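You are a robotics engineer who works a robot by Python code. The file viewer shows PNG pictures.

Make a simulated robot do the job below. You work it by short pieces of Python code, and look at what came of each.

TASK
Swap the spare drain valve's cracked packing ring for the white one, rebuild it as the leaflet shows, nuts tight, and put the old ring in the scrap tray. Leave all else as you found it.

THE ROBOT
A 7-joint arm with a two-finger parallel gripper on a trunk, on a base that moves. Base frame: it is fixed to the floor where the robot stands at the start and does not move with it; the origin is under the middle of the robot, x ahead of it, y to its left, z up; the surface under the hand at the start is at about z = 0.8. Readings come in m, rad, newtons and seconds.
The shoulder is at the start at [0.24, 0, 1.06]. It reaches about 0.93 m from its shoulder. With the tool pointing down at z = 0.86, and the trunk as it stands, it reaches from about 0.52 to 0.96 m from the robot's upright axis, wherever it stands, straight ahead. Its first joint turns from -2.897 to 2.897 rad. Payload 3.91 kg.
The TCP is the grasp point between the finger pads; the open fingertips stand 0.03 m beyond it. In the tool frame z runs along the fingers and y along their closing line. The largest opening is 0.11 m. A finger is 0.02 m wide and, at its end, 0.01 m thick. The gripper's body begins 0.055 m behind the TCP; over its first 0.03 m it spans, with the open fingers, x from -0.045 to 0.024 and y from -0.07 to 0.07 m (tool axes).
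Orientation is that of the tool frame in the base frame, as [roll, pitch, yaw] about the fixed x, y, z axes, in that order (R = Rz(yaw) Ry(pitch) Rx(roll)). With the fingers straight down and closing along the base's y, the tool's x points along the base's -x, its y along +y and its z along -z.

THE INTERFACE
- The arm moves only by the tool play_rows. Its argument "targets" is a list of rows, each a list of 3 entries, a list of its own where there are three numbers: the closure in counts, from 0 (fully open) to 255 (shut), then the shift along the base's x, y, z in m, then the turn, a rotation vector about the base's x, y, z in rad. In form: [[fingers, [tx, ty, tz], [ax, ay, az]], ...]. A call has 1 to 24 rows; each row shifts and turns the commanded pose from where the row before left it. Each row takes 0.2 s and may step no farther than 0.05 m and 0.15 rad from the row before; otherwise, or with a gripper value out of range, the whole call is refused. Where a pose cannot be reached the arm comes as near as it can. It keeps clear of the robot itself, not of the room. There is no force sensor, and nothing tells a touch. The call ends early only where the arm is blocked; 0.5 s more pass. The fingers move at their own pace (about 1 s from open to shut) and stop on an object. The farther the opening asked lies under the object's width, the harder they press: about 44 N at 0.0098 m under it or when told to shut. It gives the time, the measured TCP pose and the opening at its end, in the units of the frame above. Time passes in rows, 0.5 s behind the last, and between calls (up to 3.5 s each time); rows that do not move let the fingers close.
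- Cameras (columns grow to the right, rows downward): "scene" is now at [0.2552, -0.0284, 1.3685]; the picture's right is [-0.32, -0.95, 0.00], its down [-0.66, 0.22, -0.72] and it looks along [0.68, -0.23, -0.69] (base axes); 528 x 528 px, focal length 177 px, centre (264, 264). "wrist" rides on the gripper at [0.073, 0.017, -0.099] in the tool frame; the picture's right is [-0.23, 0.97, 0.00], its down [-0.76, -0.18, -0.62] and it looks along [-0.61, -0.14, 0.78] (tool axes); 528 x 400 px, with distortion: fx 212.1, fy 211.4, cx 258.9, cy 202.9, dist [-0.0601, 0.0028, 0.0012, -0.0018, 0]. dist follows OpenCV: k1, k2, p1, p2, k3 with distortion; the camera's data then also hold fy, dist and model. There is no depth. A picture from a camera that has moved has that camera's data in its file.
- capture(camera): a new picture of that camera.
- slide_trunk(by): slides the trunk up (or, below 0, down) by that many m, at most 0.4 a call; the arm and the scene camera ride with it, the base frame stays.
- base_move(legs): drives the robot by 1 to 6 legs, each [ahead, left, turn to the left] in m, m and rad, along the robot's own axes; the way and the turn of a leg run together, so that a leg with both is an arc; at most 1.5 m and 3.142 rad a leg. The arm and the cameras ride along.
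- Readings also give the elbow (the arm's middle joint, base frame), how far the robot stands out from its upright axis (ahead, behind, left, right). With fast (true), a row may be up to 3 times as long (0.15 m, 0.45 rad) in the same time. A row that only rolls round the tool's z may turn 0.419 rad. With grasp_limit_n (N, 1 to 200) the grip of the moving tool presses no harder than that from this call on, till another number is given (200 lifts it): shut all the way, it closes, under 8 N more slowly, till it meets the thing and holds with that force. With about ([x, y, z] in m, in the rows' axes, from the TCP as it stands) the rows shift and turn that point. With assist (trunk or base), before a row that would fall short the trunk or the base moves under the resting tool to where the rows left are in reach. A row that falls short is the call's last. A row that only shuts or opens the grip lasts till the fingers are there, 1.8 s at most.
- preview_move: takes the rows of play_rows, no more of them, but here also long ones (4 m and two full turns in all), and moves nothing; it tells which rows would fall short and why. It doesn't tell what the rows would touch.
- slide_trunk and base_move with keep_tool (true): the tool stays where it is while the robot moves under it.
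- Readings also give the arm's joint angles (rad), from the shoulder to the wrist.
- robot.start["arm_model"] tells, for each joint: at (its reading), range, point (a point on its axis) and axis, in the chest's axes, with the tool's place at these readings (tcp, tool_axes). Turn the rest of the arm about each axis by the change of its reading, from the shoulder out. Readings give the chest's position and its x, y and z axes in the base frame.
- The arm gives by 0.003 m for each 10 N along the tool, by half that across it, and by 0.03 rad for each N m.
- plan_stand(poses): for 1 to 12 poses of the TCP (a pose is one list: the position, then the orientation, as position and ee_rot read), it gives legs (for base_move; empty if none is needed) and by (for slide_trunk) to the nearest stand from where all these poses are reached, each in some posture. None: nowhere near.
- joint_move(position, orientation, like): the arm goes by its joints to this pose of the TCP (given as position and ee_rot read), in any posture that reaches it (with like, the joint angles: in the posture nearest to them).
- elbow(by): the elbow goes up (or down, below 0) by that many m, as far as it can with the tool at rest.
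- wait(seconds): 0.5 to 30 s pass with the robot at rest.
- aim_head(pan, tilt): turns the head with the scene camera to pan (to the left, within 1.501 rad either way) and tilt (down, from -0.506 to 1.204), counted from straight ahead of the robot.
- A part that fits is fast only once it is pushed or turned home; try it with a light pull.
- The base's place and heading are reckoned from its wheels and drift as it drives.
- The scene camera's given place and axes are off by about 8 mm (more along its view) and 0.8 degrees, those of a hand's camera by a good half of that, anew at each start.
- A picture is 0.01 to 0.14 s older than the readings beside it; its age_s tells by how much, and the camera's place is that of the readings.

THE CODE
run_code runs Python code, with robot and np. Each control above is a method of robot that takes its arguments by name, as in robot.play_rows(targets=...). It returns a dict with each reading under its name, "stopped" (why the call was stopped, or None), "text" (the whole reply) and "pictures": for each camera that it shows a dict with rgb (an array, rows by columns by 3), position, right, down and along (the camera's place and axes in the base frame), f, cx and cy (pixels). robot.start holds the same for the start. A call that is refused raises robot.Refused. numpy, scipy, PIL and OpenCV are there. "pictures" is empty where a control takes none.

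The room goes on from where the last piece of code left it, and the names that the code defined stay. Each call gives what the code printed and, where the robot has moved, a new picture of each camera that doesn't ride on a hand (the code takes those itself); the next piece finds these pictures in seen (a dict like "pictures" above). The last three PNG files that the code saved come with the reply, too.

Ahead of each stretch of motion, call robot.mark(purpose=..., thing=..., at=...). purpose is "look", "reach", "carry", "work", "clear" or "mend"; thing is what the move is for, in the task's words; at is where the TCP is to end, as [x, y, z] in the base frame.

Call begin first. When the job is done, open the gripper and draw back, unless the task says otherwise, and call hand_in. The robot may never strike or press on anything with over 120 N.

Request:
begin()

```text
The code runs in /workdir/runs/start0.
time_s: 0.0
position: [0.53, -0.4044, 1.0977]
ee_rot: [3.14, 0.001, -3.142]
grip_width: 0.1101
joint angles: [0.07, 1.963, 1.312, 1.599, 1.159, 1.799, 1.375]
elbow: [0.5686, -0.0571, 1.2071]
trunk travel left (down, up): [-0.575, 0.107]
robot x, y, heading: [-0.0002, 0.002, 0.002]
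stands out: [0.634, 0.34, 0.34, 0.474]
chest position: [0.1397, -0.0006, 1.0595]
chest axes: [[1.0, 0.0, 0.0], [0.0, 1.0, 0.0], [0.0, 0.0, 1.0]]
head pan, tilt: [-0.323, 0.766]
at 0 s; pictures: scene
```

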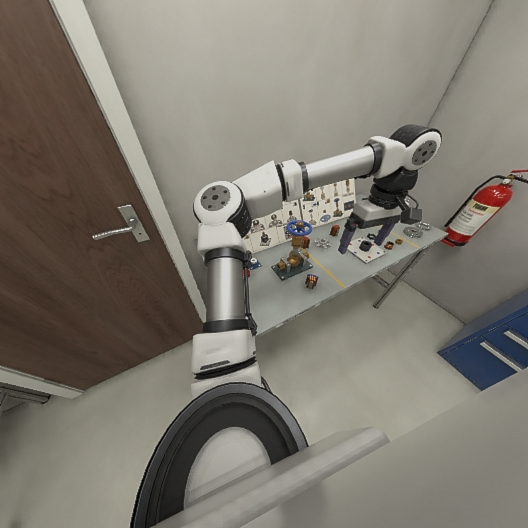

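```python
from PIL import Image
import cv2, json
print({k:v for k,v in robot.start.items() if k!='pictures'})
def save(p,name,scale=2,crop=None):
    im=Image.fromarray(p['rgb'] if isinstance(p,dict) else p)
    if crop: im=im.crop(crop)
    im=im.resize((int(im.width*scale),int(im.height*scale)),Image.LANCZOS)
    im.save(name)
r=robot.capture(camera='wrist')
w=r['pictures']['wrist']
print({k:v for k,v in w.items() if k!='rgb'})
save(w,'w.png',2)
s=robot.capture(camera='scene')['pictures']['scene']
print({k:v for k,v in s.items() if k!='rgb'})
save(s,'s.png',5,(230,160,460,340))
```

```text
{'stopped': None, 'text': 'time_s: 0.0\nposition: [0.53, -0.4044, 1.0977]\nee_rot: [3.14, 0.001, -3.142]\ngrip_width: 0.1101\njoint angles: [0.07, 1.963, 1.312, 1.599, 1.159, 1.799, 1.375]\nelbow: [0.5686, -0.0571, 1.2071]\ntrunk travel left (down, up): [-0.575, 0.107]\nrobot x, y, heading: [-0.0002, 0.002, 0.002]\nstands out: [0.634, 0.34, 0.34, 0.474]\nchest position: [0.1397, -0.0006, 1.0595]\nchest axes: [[1.0, 0.0, 0.0], [0.0, 1.0, 0.0], [0.0, 0.0, 1.0]]\nhead pan, tilt: [-0.323, 0.766]', 'time_s': 0.0, 'position': [0.53, -0.4044, 1.0977], 'ee_rot': [3.14, 0.001, -3.142], 'grip_width': 0.1101, 'joint angles': [0.07, 1.963, 1.312, 1.599, 1.159, 1.799, 1.375], 'elbow': [0.5686, -0.0571, 1.2071], 'trunk travel left (down, up)': [-0.575, 0.107], 'robot x, y, heading': [-0.0002, 0.002, 0.002], 'stands out': [0.634, 0.34, 0.34, 0.474], 'chest position': [0.1397, -0.0006, 1.0595], 'chest axes': [[1.0, 0.0, 0.0], [0.0, 1.0, 0.0], [0.0, 0.0, 1.0]], 'head pan, tilt': [-0.323, 0.766], 'arm_model': {'at': [0.06964, 1.9635, 1.31161, 1.59785, 1.1596, 1.79874, 1.37497], 'range': [[-2.86234, 2.86234], [-1.15192, 2.16421], [-2.56563, 2.56563], [0.03491, 2.56563], [-2.86234, 2.86234], [-2.00713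, 2.00713], [-3.00197, 3.00197]], 'point': [[0.1, 0.0, 0.1], [0.1, 0.0, 0.0], [0.1995, -0.0069, 0.0413], [0.426, -0.0569, 0.1461], [0.4364, -0.1701, 0.1859], [0.39, -0.404, 0.2413], [0.3899, -0.404, 0.1713]], 'axis': [[0.0, 0.0, -1.0], [-0.0695, -0.9976, 0.0], [0.9217, -0.0642, 0.3826], [0.3512, -0.2813, -0.8931], [-0.1899, -0.9554, 0.2263], [0.9808, -0.1951, -0.0004], [-0.0005, -0.0002, -1.0]], 'slides': [False, False, False, False, False, False, False], 'tcp': [0.3899, -0.4041, 0.0363], 'tool_axes': [[-1.0, 0.0005, 0.0005], [0.0005, 1.0, -0.0002], [-0.0005, -0.0002, -1.0]]}}
{'position': array([ 0.4565, -0.3878,  1.194 ]), 'right': array([ 2.281e-01,  9.736e-01, -5.000e-04]), 'down': array([ 0.7626, -0.1784,  0.6218]), 'along': array([ 0.6054, -0.1422, -0.7831]), 'f': 212.1, 'cx': 258.9, 'cy': 202.9, 'fy': 211.4, 'dist': array([-0.0601,  0.0028,  0.0012, -0.0018,  0.    ]), 'model': 'radial', 'age_s': 0.025}
{'position': array([ 0.2552, -0.0284,  1.3685]), 'right': array([-0.317 , -0.9484,  0.    ]), 'down': array([-0.6572,  0.2196, -0.721 ]), 'along': array([ 0.6839, -0.2285, -0.6929]), 'f': 177.2, 'cx': 264.0, 'cy': 264.0, 'age_s': 0.034}
at 0 s; pictures: w.png, s.png
```

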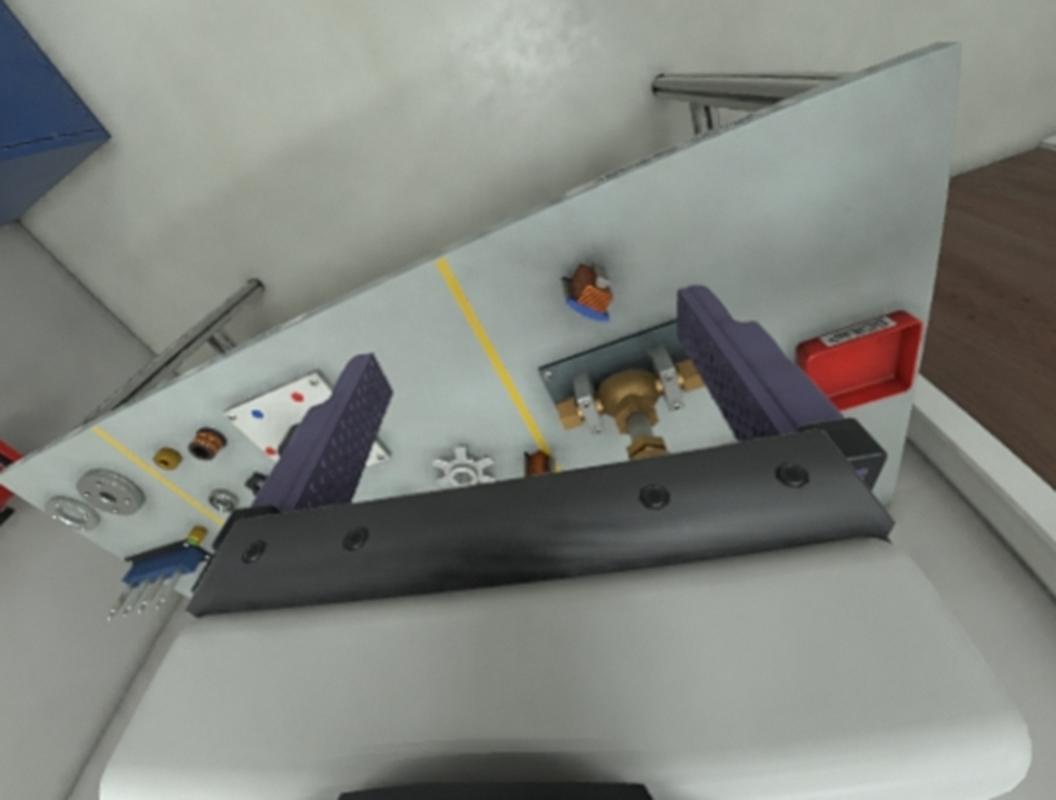

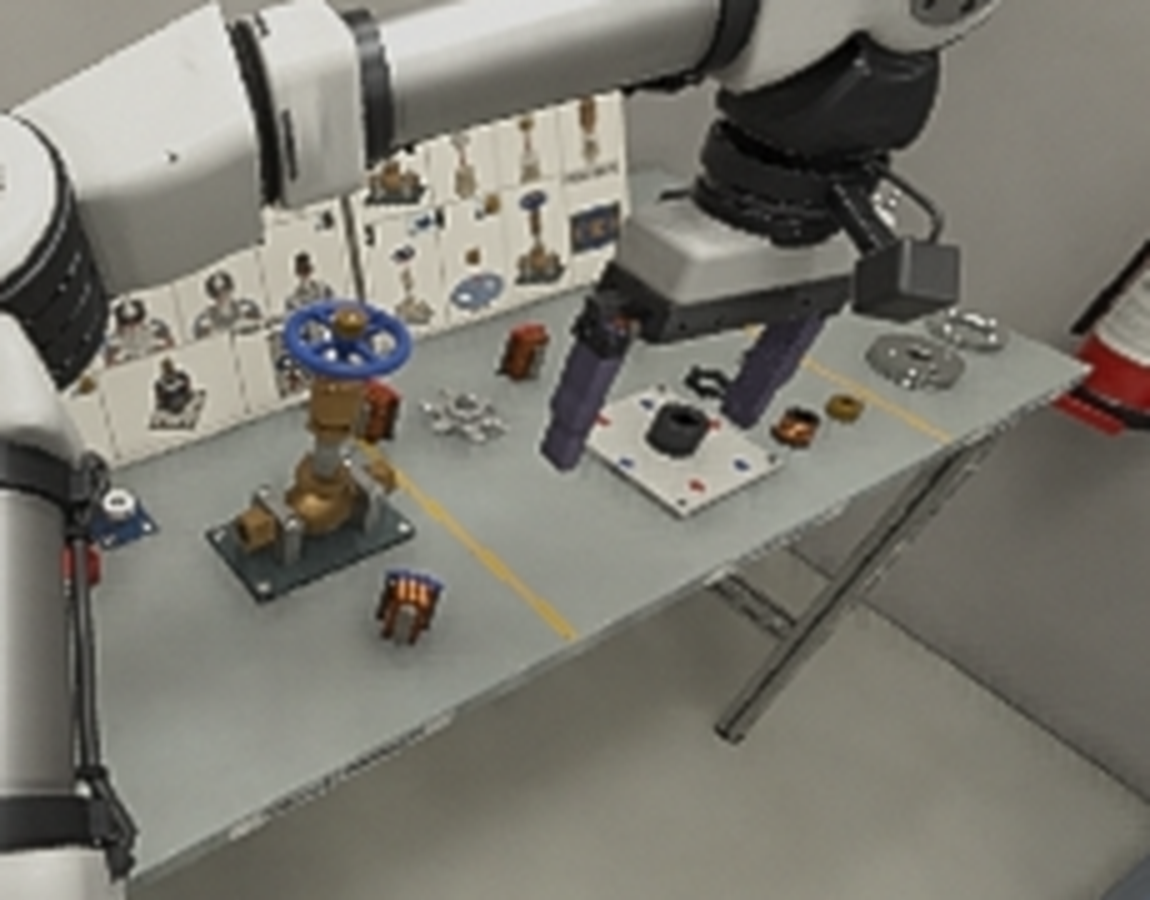

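```python
from scipy.spatial.transform import Rotation as Rot
np.set_printoptions(precision=4,suppress=True,linewidth=150)
def ray(p,u,v):
    if 'dist' in p:
        K=np.array([[p['f'],0,p['cx']],[0,p['fy'],p['cy']],[0,0,1.]])
        x,y=cv2.undistortPointsIter(np.array([[[u,v]]],float),K,np.array(p['dist'],float),None,None,(3,100,1e-9))[0,0]
    else:
        x=(u-p['cx'])/p['f'];y=(v-p['cy'])/p['f']
    d=np.array(p['along'])+x*np.array(p['right'])+y*np.array(p['down'])
    return np.array(p['position']),d/np.linalg.norm(d)
def onz(p,u,v,z):
    o,d=ray(p,u,v);return o+d*(z-o[2])/d[2]
def proj(p,P):
    P=np.atleast_2d(np.array(P,float))-np.array(p['position'])
    z=P@np.array(p['along']);x=P@np.array(p['right'])/z;y=P@np.array(p['down'])/z
    if 'dist' in p:
        k1,k2,p1,p2,k3=p['dist'];r2=x*x+y*y;k=1+k1*r2+k2*r2*r2+k3*r2**3
        x,y=x*k+2*p1*x*y+p2*(r2+2*x*x),y*k+p1*(r2+2*y*y)+2*p2*x*y
        return np.c_[x*p['f']+p['cx'],y*p['fy']+p['cy']]
    return np.c_[x*p['f']+p['cx'],y*p['f']+p['cy']]
def tri(obs):
    A=np.zeros((3,3));b=np.zeros(3);R=[ray(*o) for o in obs]
    for o,d in R:
        M=np.eye(3)-np.outer(d,d);A+=M;b+=M@o
    X=np.linalg.solve(A,b)
    return X,[round(float(np.linalg.norm(np.cross(X-o,d))),4) for o,d in R]
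S=lambda x,y:(s,230+x/5-.5,160+y/5-.5)
W=lambda x,y:(w,x/2-.5,y/2-.5)
print('yellow front',tri([S(572,637),W(441,261)]))
print('yellow2 front',tri([S(948,440),W(95,428)]))
print('corner R',tri([S(1090,368),W(0,482)]))
print('plate FR',tri([S(414,533),W(541,368)]))
print('gear',tri([S(465,408),W(464,470)]))
print('orange',tri([S(408,600),W(588,293)]))
print('body',tri([S(320,500),W(628,392)]))
for n,a in dict(wheel=S(348,335),ring=S(118,503),leafbl=S(100,470),leafbr=S(610,285),plFL=S(262,600),plBL=S(208,535)).items(): print(n,onz(*a,0.8),onz(*a,0.83))
for n,a in dict(tableFL=W(958,43),tray1=W(920,320),tray2=W(800,345),tray3=W(910,388),tL=W(915,400)).items(): print(n,onz(*a,0.8))
save(s,'s.png',8,(235,180,365,300))
```

```text
yellow front (array([ 0.5815, -0.4888,  0.7949]), [0.0067, 0.0067])
yellow2 front (array([ 0.6371, -0.9137,  0.858 ]), [0.0027, 0.0027])
corner R (array([ 0.7101, -1.2365,  0.8188]), [0.001, 0.001])
plate FR (array([ 0.7238, -0.4212,  0.7985]), [0.0084, 0.0084])
gear (array([ 0.8563, -0.5533,  0.8103]), [0.0116, 0.0116])
orange (array([ 0.6334, -0.3592,  0.8275]), [0.0086, 0.0086])
body (array([ 0.7498, -0.334 ,  0.8393]), [0.0099, 0.0099])
wheel [ 1.055  -0.5154  0.8   ] [ 1.0128 -0.4897  0.83  ]
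ring [ 0.858  -0.1753  0.8   ] [ 0.8262 -0.1676  0.83  ]
leafbl [ 0.9099 -0.1717  0.8   ] [ 0.8754 -0.1642  0.83  ]
leafbr [ 1.0557 -0.8882  0.8   ] [ 1.0135 -0.8429  0.83  ]
plFL [ 0.7022 -0.2578  0.8   ] [ 0.6786 -0.2457  0.83  ]
plBL [ 0.7904 -0.2414  0.8   ] [ 0.7622 -0.2301  0.83  ]
tableFL [ 0.4893 -0.0488  0.8   ]
tray1 [ 0.7423 -0.0093  0.8   ]
tray2 [ 0.7466 -0.1399  0.8   ]
tray3 [0.8402 0.0105 0.8   ]
tL [0.8622 0.0239 0.8   ]
at 0 s; pictures: s.png
```

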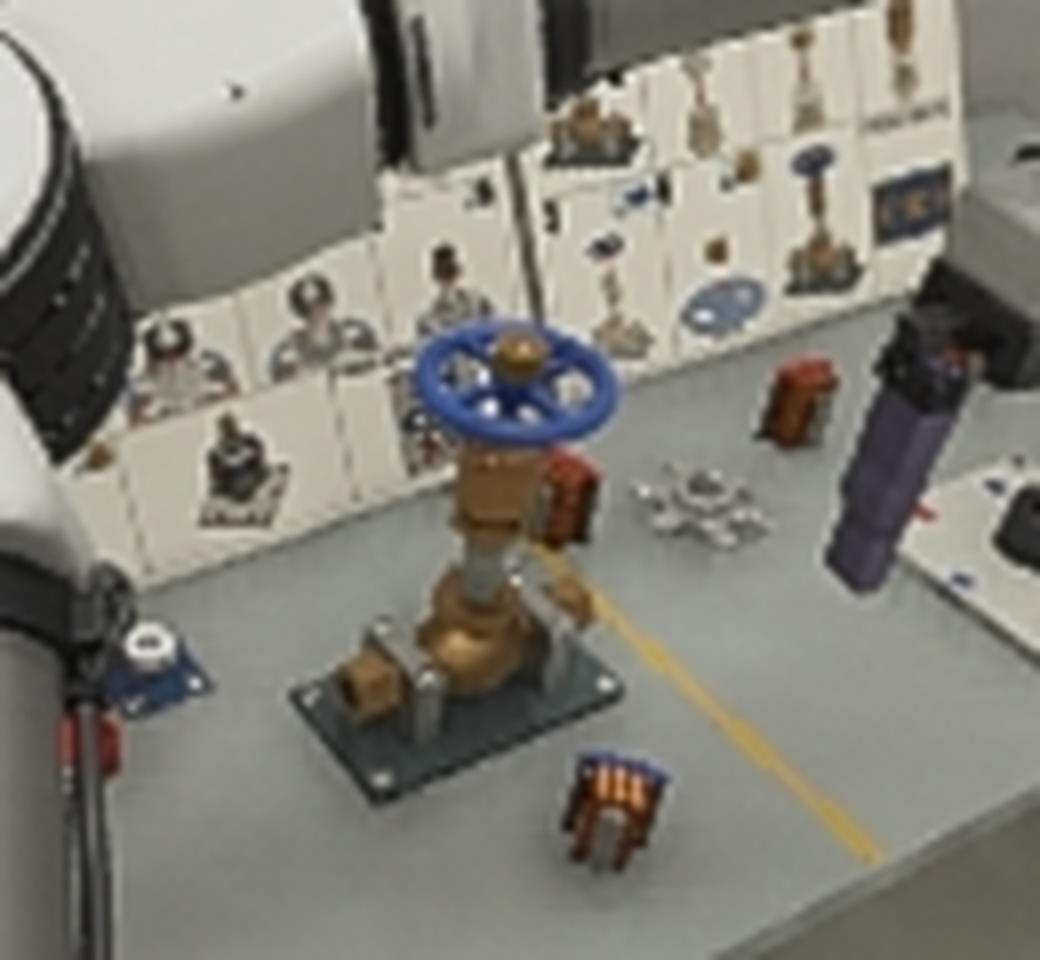

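```python
print('leg foot',onz(*W(660,85),0), onz(*W(255,285),0))
robot.mark(purpose='reach',thing='spare drain valve',at=[0.68,-0.567,1.098])
r=robot.base_move(legs=[[0.054,-0.276,0.19]])
print(r['text'])
w1=robot.capture(camera='wrist')['pictures']['wrist'];save(w1,'w.png',2)
s1=robot.capture(camera='scene')['pictures']['scene'];save(s1,'s.png',4,(140,130,420,350))
```

```text
leg foot [ 0.5268 -0.0688  0.    ] [ 0.7445 -1.2653  0.    ]
time_s: 3.0
position: [0.6724, -0.5727, 1.096]
ee_rot: [-3.141, 0.0, -2.961]
grip_width: 0.1101
joint angles: [0.07, 1.963, 1.312, 1.599, 1.159, 1.799, 1.375]
elbow: [0.6467, -0.225, 1.2092]
trunk travel left (down, up): [-0.575, 0.107]
robot x, y, heading: [0.0809, -0.2724, 0.184]
stands out: [0.634, 0.34, 0.34, 0.474]
chest position: [0.2165, -0.2457, 1.0601]
chest axes: [[0.9836, 0.1803, 0.0], [-0.1803, 0.9836, 0.0002], [0.0001, -0.0002, 1.0]]
head pan, tilt: [-0.323, 0.766]
at 3 s; pictures: scene, w.png, s.png
```

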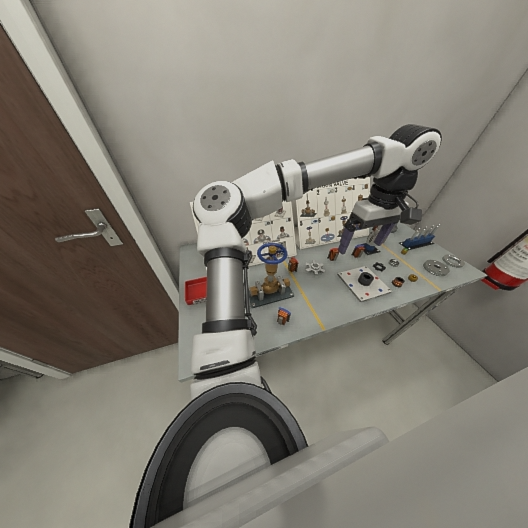

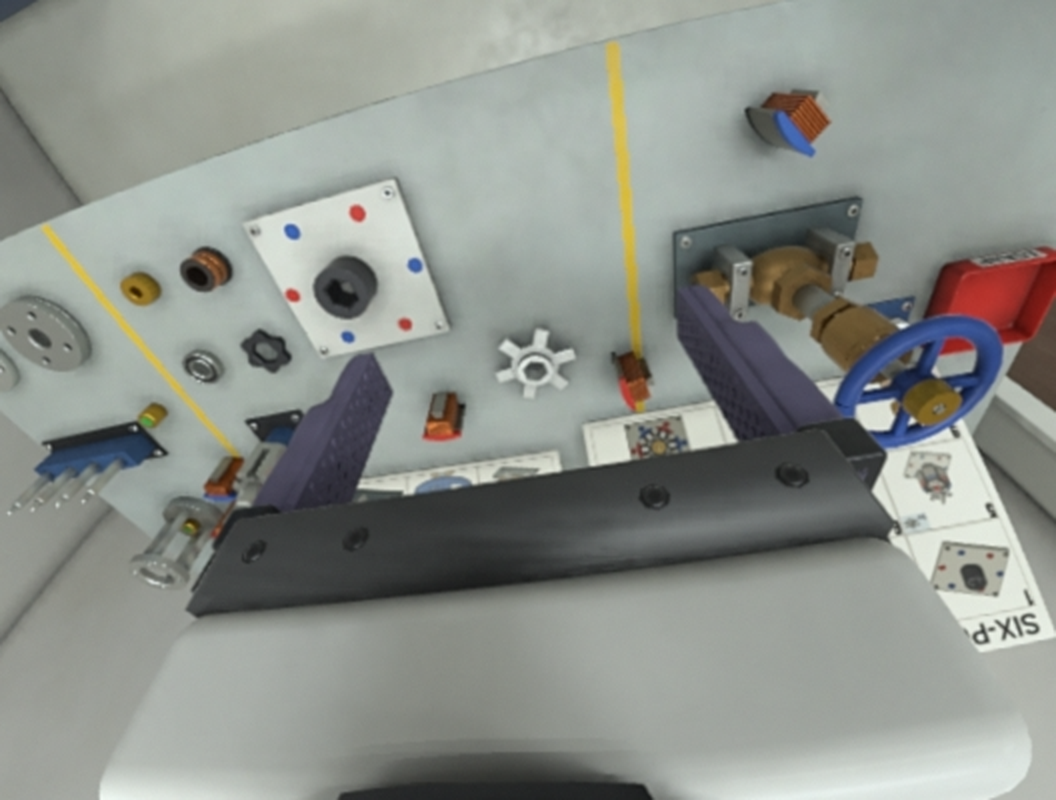

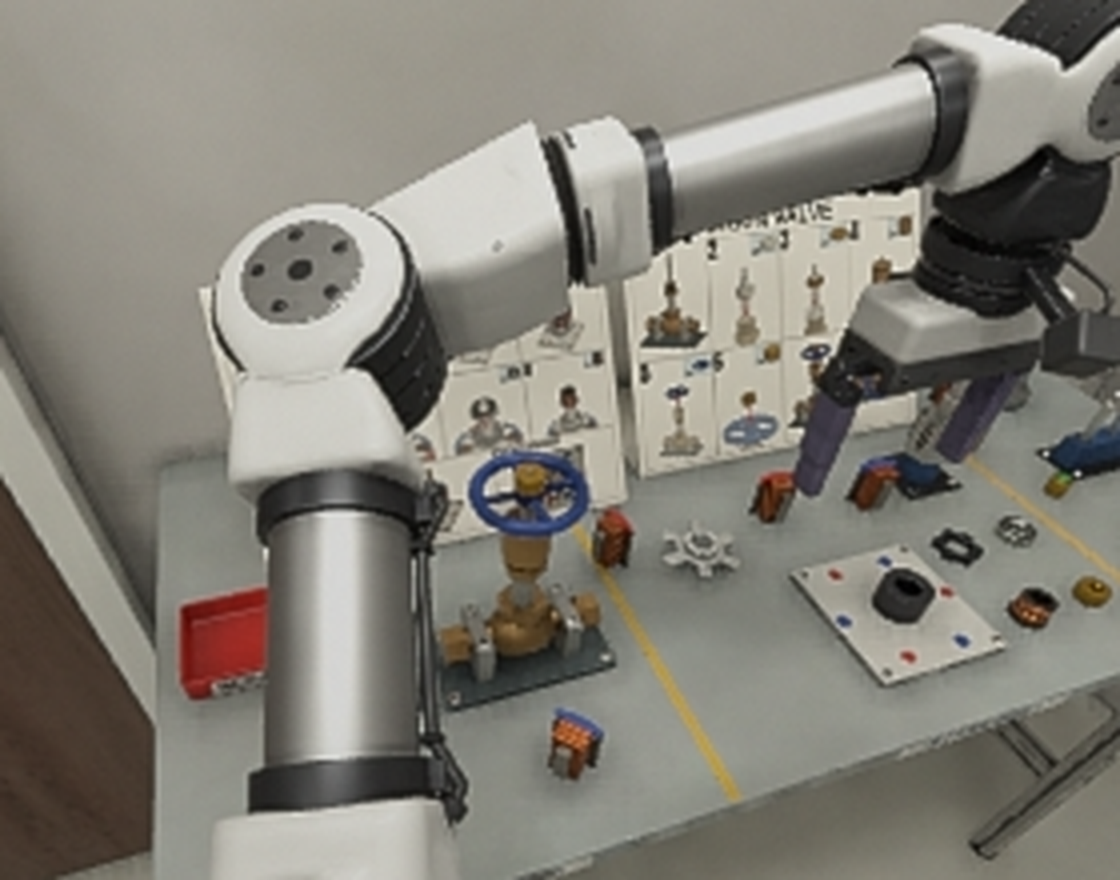

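```python
S1=lambda x,y:(s1,140+x/4-.5,130+y/4-.5)
W1=lambda x,y:(w1,x/2-.5,y/2-.5)
print('nut top',tri([S1(530,473),W1(938,408)]), tri([S(349,318),W1(938,408)]))
print('yellow',tri([W(441,261),W1(614,42)]))
print('plate screw FR',tri([W(548,374),W1(685,242)]),tri([S1(608,658),W1(685,242)]))
print('gear',tri([W(464,476),W1(535,369)]))
print('red dot',tri([W(297,397),W1(357,213)]))
print('leaflet BL',onz(*S1(641,477),.8),onz(*W1(559,451),.8),'BR',onz(*S1(920,425),.8))
print('leaflet TL other',tri([S1(199,289),W1(1056,638)]))
print('other BR',tri([S1(626,502),W1(583,424)]))
save(w1,'w.png',5,(320,80,528,250))
save(s1,'s.png',10,(285,165,385,260))
```

```text
nut top (array([ 0.7519, -0.338 ,  1.0237]), [0.0044, 0.0044]) (array([ 0.7548, -0.3341,  1.0217]), [0.0053, 0.0053])
yellow (array([ 0.5758, -0.4947,  0.788 ]), [0.002, 0.002])
plate screw FR (array([ 0.7282, -0.4178,  0.7911]), [0.0006, 0.0006]) (array([ 0.7284, -0.4198,  0.8038]), [0.0051, 0.0051])
gear (array([ 0.8648, -0.5627,  0.795 ]), [0.0019, 0.0019])
red dot (array([ 0.6886, -0.7175,  0.794 ]), [0.0024, 0.0024])
leaflet BL [ 1.0057 -0.5316  0.8   ] [ 0.9888 -0.5358  0.8   ] BR [ 1.062  -0.9473  0.8   ]
leaflet TL other (array([ 1.0274, -0.059 ,  1.0613]), [0.0064, 0.0064])
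other BR (array([ 0.9593, -0.5028,  0.7926]), [0.0072, 0.0072])
at 3 s; pictures: w.png, s.png
```

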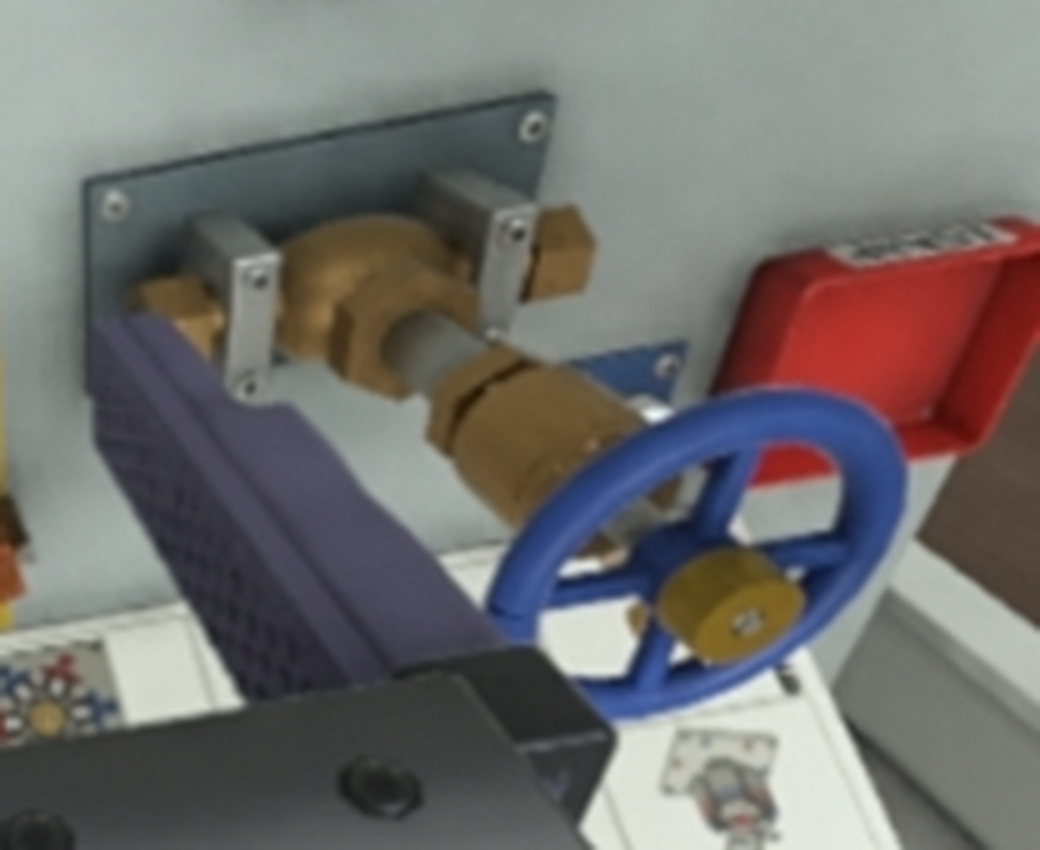

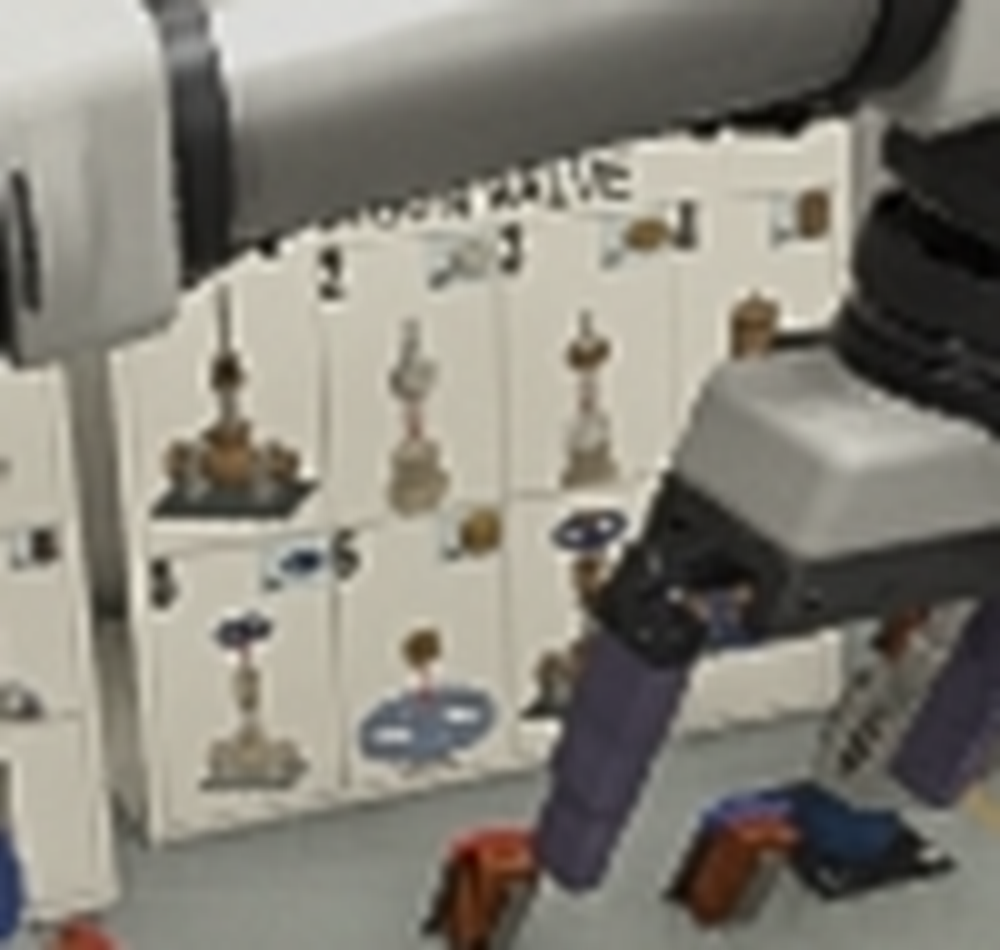

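```python
from scipy.spatial.transform import Slerp
R0=np.diag([-1.,1,-1])
def Rt(yaw,tilt=0.): return Rot.from_euler('z',yaw)*Rot.from_euler('y',-tilt)*Rot.from_matrix(R0)
class St: pass
st=St(); st.p=np.array(r['position']); st.R=Rot.from_euler('xyz',r['ee_rot']); st.g=0; st.r=r
def mk(wps,v=0.04,wv=0.13):
    # wps: (pos,R,grip[,v]); straight pieces
    rows=[];p=st.p.copy();R=st.R;g=st.g
    for wp in wps:
        P=p if wp[0] is None else np.array(wp[0],float); Q=R if wp[1] is None else wp[1]; G=g if wp[2] is None else wp[2]
        vv=wp[3] if len(wp)>3 else v
        rv=(Q*R.inv()).as_rotvec()
        n=max(1,int(np.ceil(max(np.linalg.norm(P-p)/vv,np.linalg.norm(rv)/wv)-1e-9)))
        for i in range(n): rows.append([int(G),[float(a) for a in (P-p)/n],[float(a) for a in rv/n]])
        p,R,g=P,Q,G
    return rows
def yawof(R):
    m=R.as_matrix();return float(np.arctan2(-m[1,0],-m[0,0]))
def rep(r):
    st.r=r
    pm=np.array(r['position']);Rm=Rot.from_euler('xyz',r['ee_rot'])
    print('t',r['time_s'],'pos',pm,'err mm',np.round((pm-st.p)*1000,1),'rot err',np.round((Rm*st.R.inv()).as_rotvec(),3),'yaw %.3f'%yawof(Rm),'grip',r['grip_width'],'q',r['joint angles'],'stop',r['stopped'])
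def play(rows,**kw):
    for i in range(0,len(rows),24):
        ch=rows[i:i+24]
        r=robot.play_rows(targets=ch,**kw)
        for g,t,a in ch:
            st.p=st.p+np.array(t);st.R=Rot.from_rotvec(a)*st.R;st.g=g
        rep(r)
        if r['stopped']:
            print(r['text']);break
    return r
def go(wps,v=0.04,wv=0.13,**kw): return play(mk(wps,v,wv),**kw)
pics=[]
def cap(name=None,scale=2,crop=None,flip=True):
    p=robot.capture(camera='wrist')['pictures']['wrist'];p['r']=st.r;pics.append(p)
    if name: show(p,name,scale,crop,flip)
    print('pic',len(pics)-1)
    return p
def show(p,name,scale=2,crop=None,flip=False):
    im=Image.fromarray(p['rgb'])
    if crop: im=im.crop(crop)
    im=im.resize((int(im.width*scale),int(im.height*scale)),Image.BICUBIC)
    if flip: im=im.rotate(180)
    im.save(name)
rows=mk([([0.85,-0.69,1.04],Rt(0.18,0.66),0),([0.93,-0.70,1.03],Rt(0.18,1.08),0)])
print(len(rows));print(robot.preview_move(targets=rows)['text'])
```

```text
10
every row is in reach
at 3 s; pictures: scene
```

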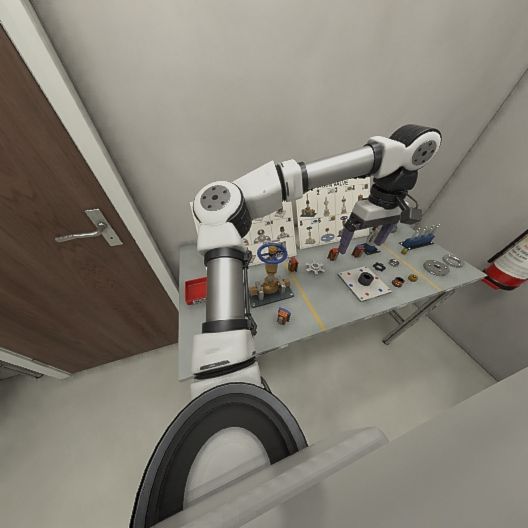

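```python
robot.mark(purpose='look',thing='leaflet',at=[0.93,-0.70,1.03])
r=go([([0.86,-0.69,1.04],Rt(0.18,0.72),0)]);print(r['elbow'])
p=cap('a.png',2.5)
if r['elbow'][2]>1.15:
    r=go([([0.93,-0.70,1.03],Rt(0.18,1.08),0)]);print(r['elbow'])
    p=cap('b.png',2.5)
```

```text
t 4.6 pos [ 0.86   -0.6903  1.0404] err mm [ 0.  -0.3  0.4] rot err [-0.002  0.002  0.001] yaw 0.183 grip 0.1101 q [0.503, 1.948, 1.794, 1.096, 1.852, 1.545, 1.574] stop None
[0.6239, -0.3686, 1.1878]
pic 0
t 5.7 pos [ 0.9317 -0.6999  1.03  ] err mm [1.7 0.1 0. ] rot err [-0.001  0.005  0.003] yaw 0.184 grip 0.1101 q [0.604, 1.89, 1.998, 0.953, 2.149, 1.401, 1.504] stop None
[0.6155, -0.3961, 1.1586]
pic 1
at 6 s; pictures: scene, a.png, b.png
```

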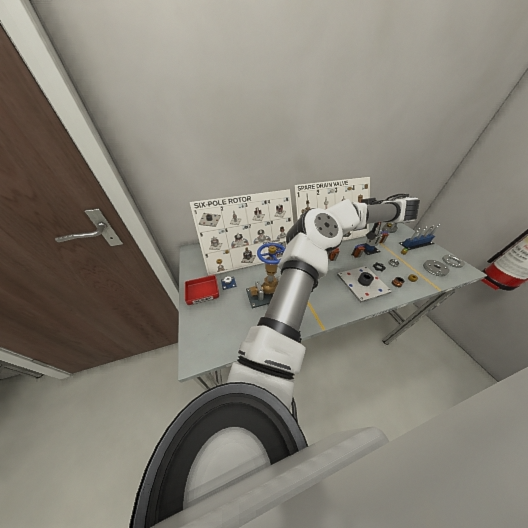

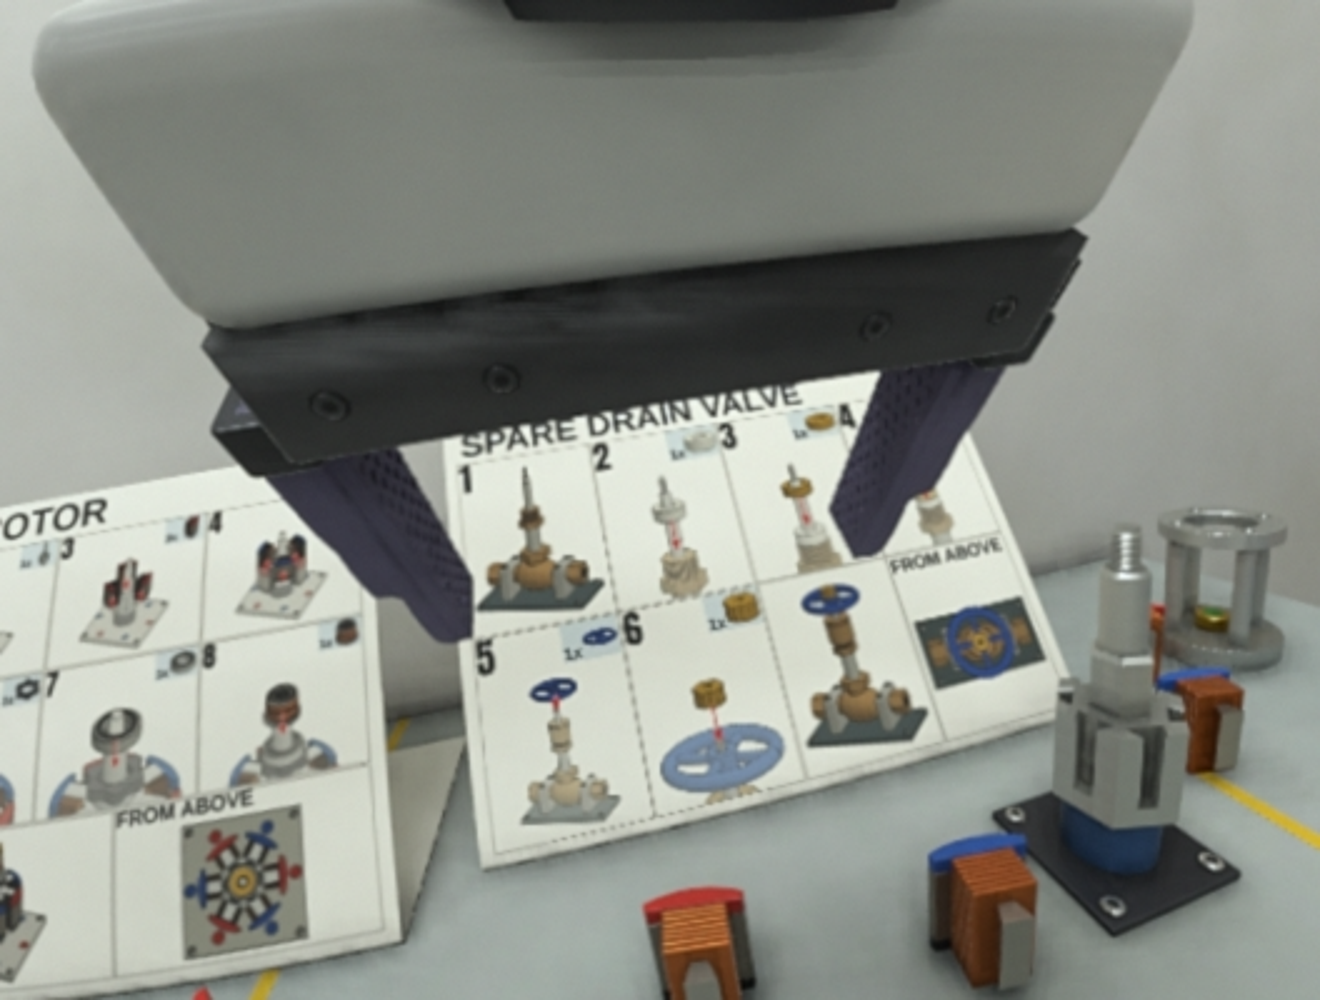

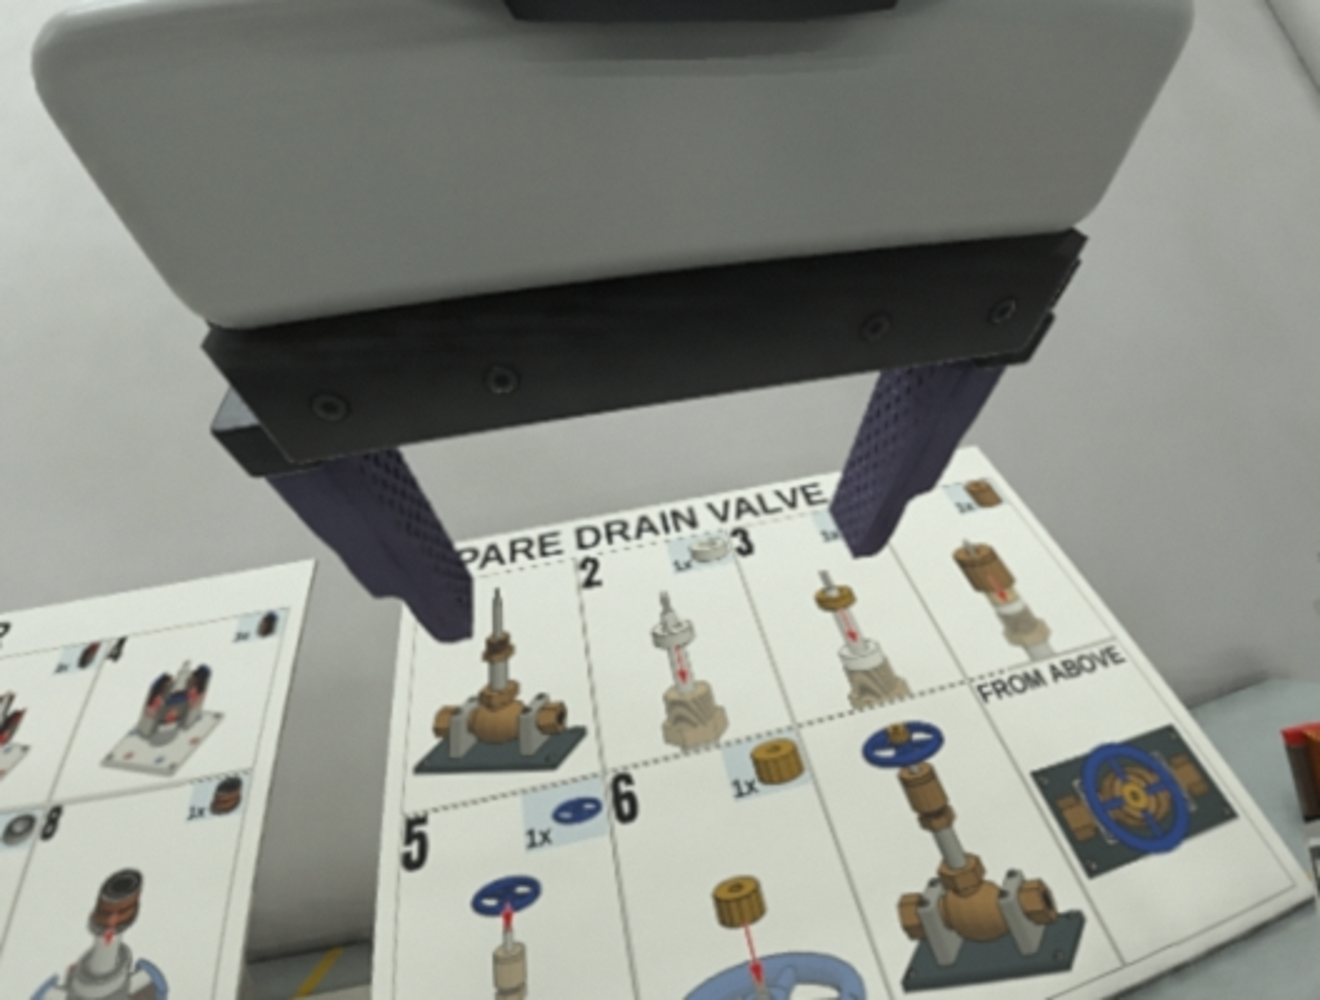

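```python
show(pics[1],'a.png',6,(110,95,370,215),True)
show(pics[1],'b.png',6,(10,0,250,130),True)
s2=robot.capture(camera='scene')['pictures']['scene'];save(s2,'s.png',10,(175,230,300,320))
```

```text
at 6 s; pictures: a.png, b.png, s.png
```

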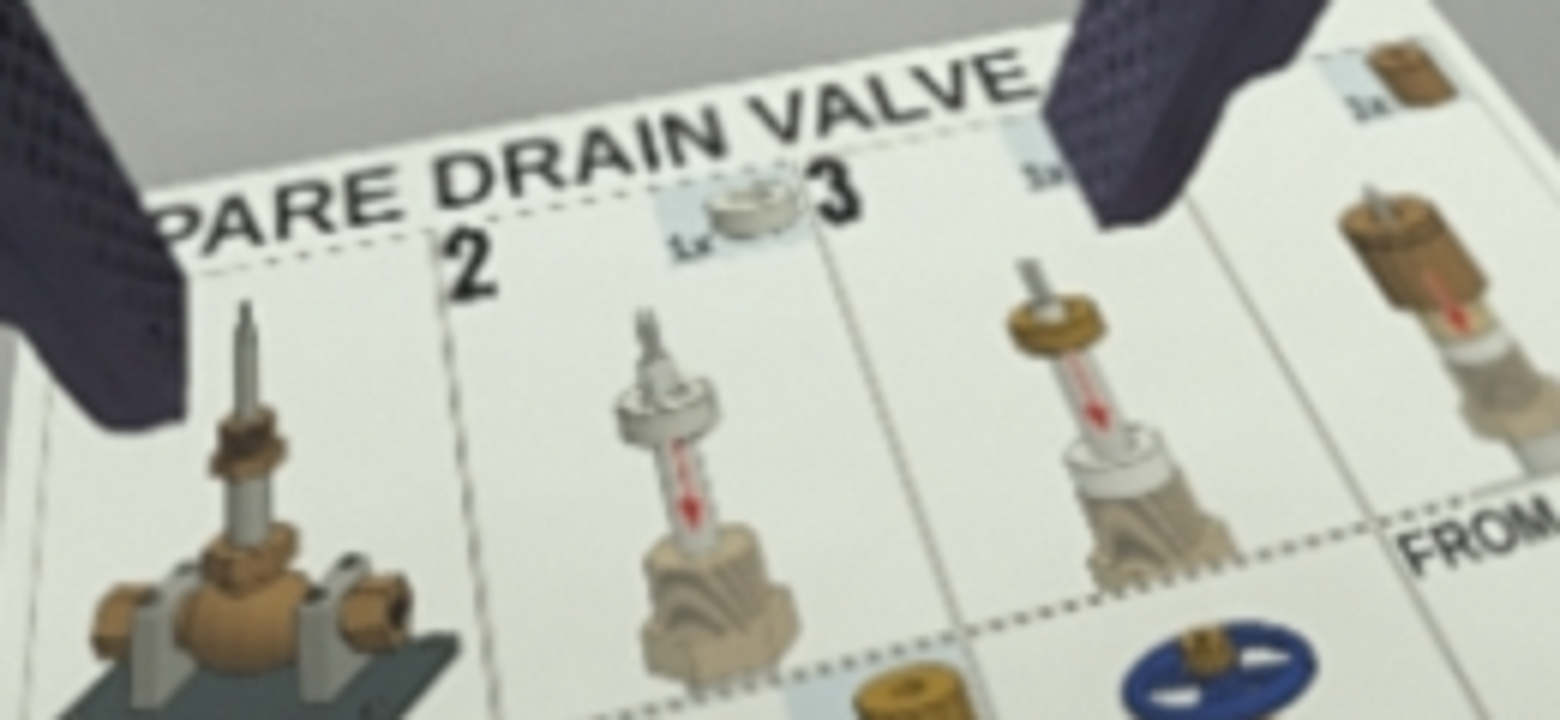

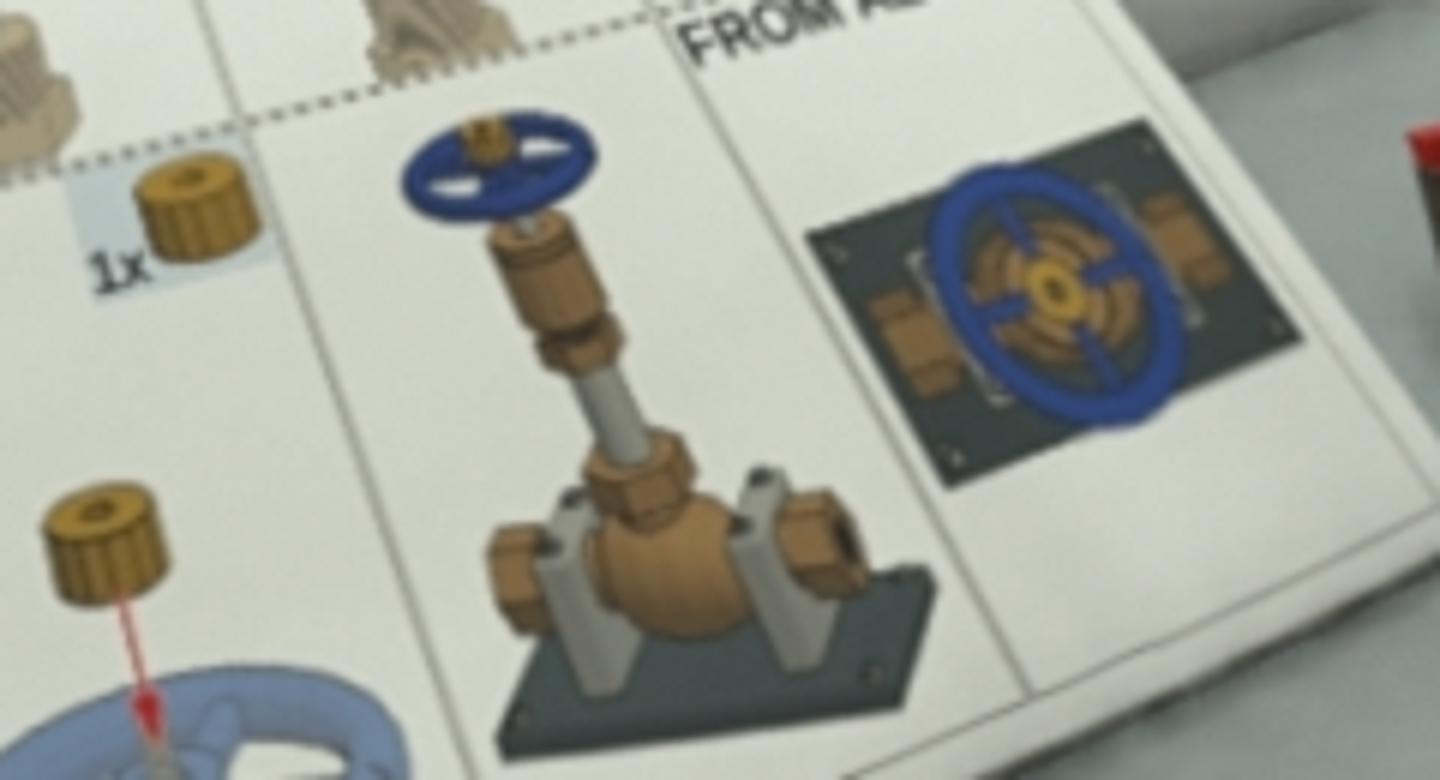

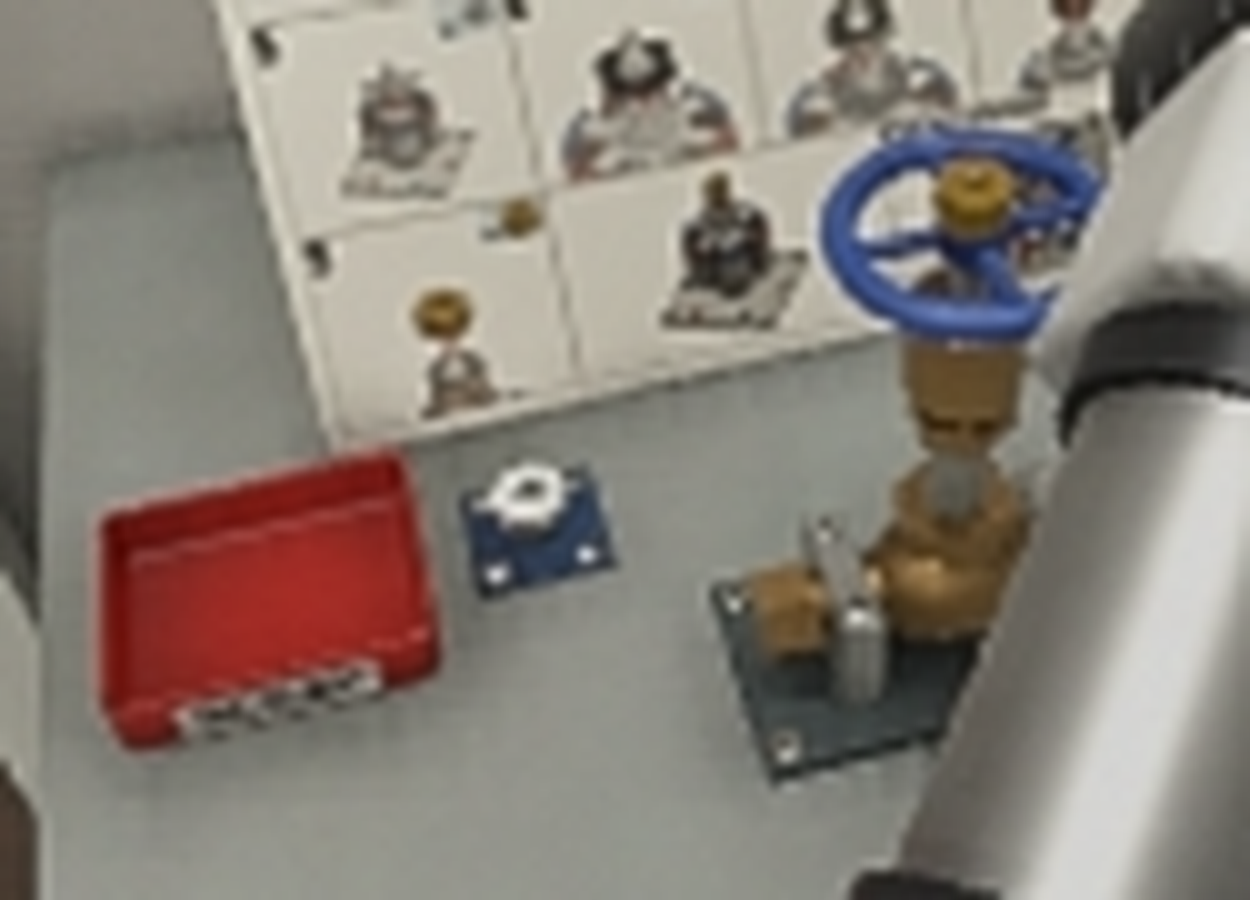

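```python
robot.mark(purpose='reach',thing='wheel nut',at=[0.752,-0.336,1.037])
r=go([([0.83,-0.55,1.085],Rt(0.18,0.5),0),([0.74,-0.35,1.105],Rt(0.10,0.0),0)],v=0.047,wv=0.145);print(r['elbow'])
p=cap('a.png',2.5)
```

```text
t 8.3 pos [ 0.7415 -0.3493  1.1066] err mm [1.5 0.7 1.6] rot err [-0.001 -0.     0.002] yaw 0.102 grip 0.1101 q [-0.506, 1.913, 1.175, 1.775, 1.138, 1.862, 1.82] stop None
[0.5947, -0.0396, 1.1945]
pic 2
at 8 s; pictures: scene, a.png
```

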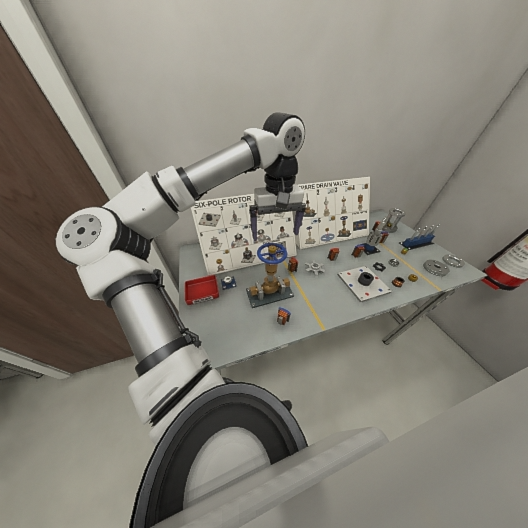

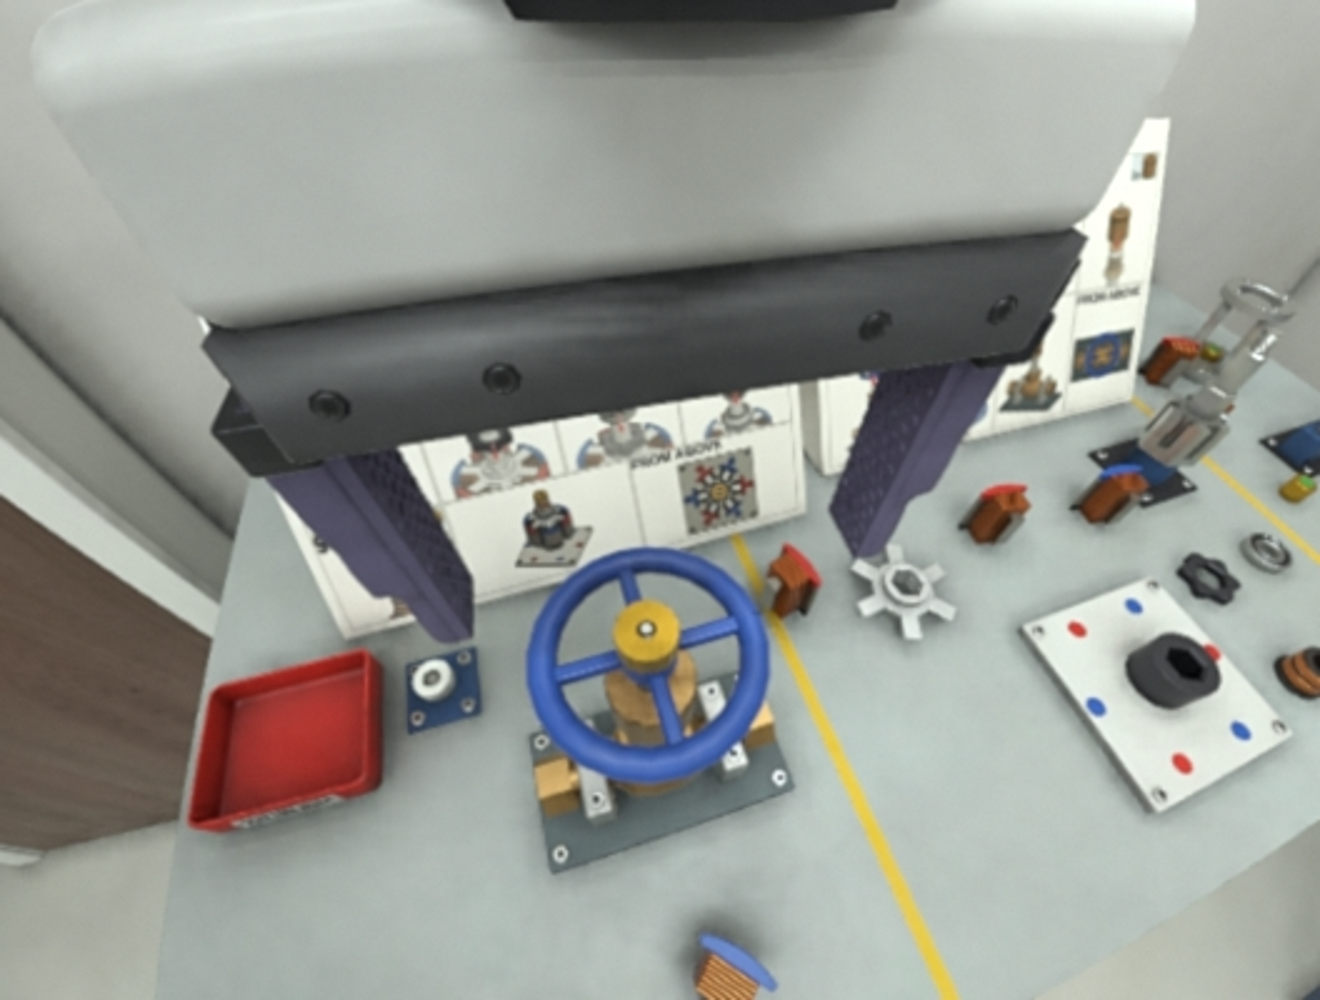

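```python
from PIL import ImageDraw
def zoom(p,name,box,k=8,marks=None,lines=None,grid=10,gain=1.):
    a=p['rgb']
    if gain!=1: a=(255*(a/255.)**(1/gain)).astype(np.uint8)
    im=Image.fromarray(a).crop(box);im=im.resize((im.width*k,im.height*k),Image.BICUBIC);d=ImageDraw.Draw(im)
    f=lambda u,v:((u-box[0]+.5)*k-.5,(v-box[1]+.5)*k-.5)
    for u in range(-(-box[0]//grid)*grid,box[2],grid):
        x=f(u,0)[0];d.line([x,0,x,8],fill=(255,0,0));d.text((x+2,8),str(u),fill=(255,0,0))
    for v in range(-(-box[1]//grid)*grid,box[3],grid):
        y=f(0,v)[1];d.line([0,y,8,y],fill=(255,0,0));d.text((10,y-5),str(v),fill=(255,0,0))
    for m in (marks if marks is not None else []):
        x,y=f(*m);d.line([x-5,y,x+5,y],fill=(0,255,0));d.line([x,y-5,x,y+5],fill=(0,255,0))
    for L in (lines or []):
        d.line([f(*m) for m in L],fill=(0,255,255))
    im.save(name)
def pose(p):
    rr=p['r'];return np.array(rr['position']),Rot.from_euler('xyz',rr['ee_rot'])
def camtool(p):
    P,R=pose(p);return R.inv().apply(p['position']-P),R.inv().apply(np.array([p['right'],p['down'],p['along']]))
for p in pics: print(camtool(p))
p=pics[2];P,R=pose(p)
tips=[P+R.apply([x,y,0.03]) for x in(-.01,.01) for y in(-.065,-.055,.055,.065)]
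zoom(p,'a.png',(160,70,400,240),6,marks=proj(p,tips))
print(tri([(p,528-646/2.5-.5,400-628/2.5-.5),W1(938,408)]))
```

```text
(array([ 0.073 ,  0.0178, -0.098 ]), array([[-0.2287,  0.9735,  0.0002],
       [-0.7615, -0.1788, -0.623 ],
       [-0.6065, -0.1428,  0.7821]]))
(array([ 0.0736,  0.0178, -0.0993]), array([[-0.2267,  0.974 , -0.0006],
       [-0.7613, -0.1775, -0.6235],
       [-0.6074, -0.1409,  0.7819]]))
(array([ 0.0727,  0.0166, -0.0981]), array([[-0.2278,  0.9737,  0.0016],
       [-0.7611, -0.1772, -0.624 ],
       [-0.6072, -0.1434,  0.7815]]))
(array([ 0.7483, -0.3414,  1.0226]), [0.0009, 0.0009])
at 8 s; pictures: a.png
```

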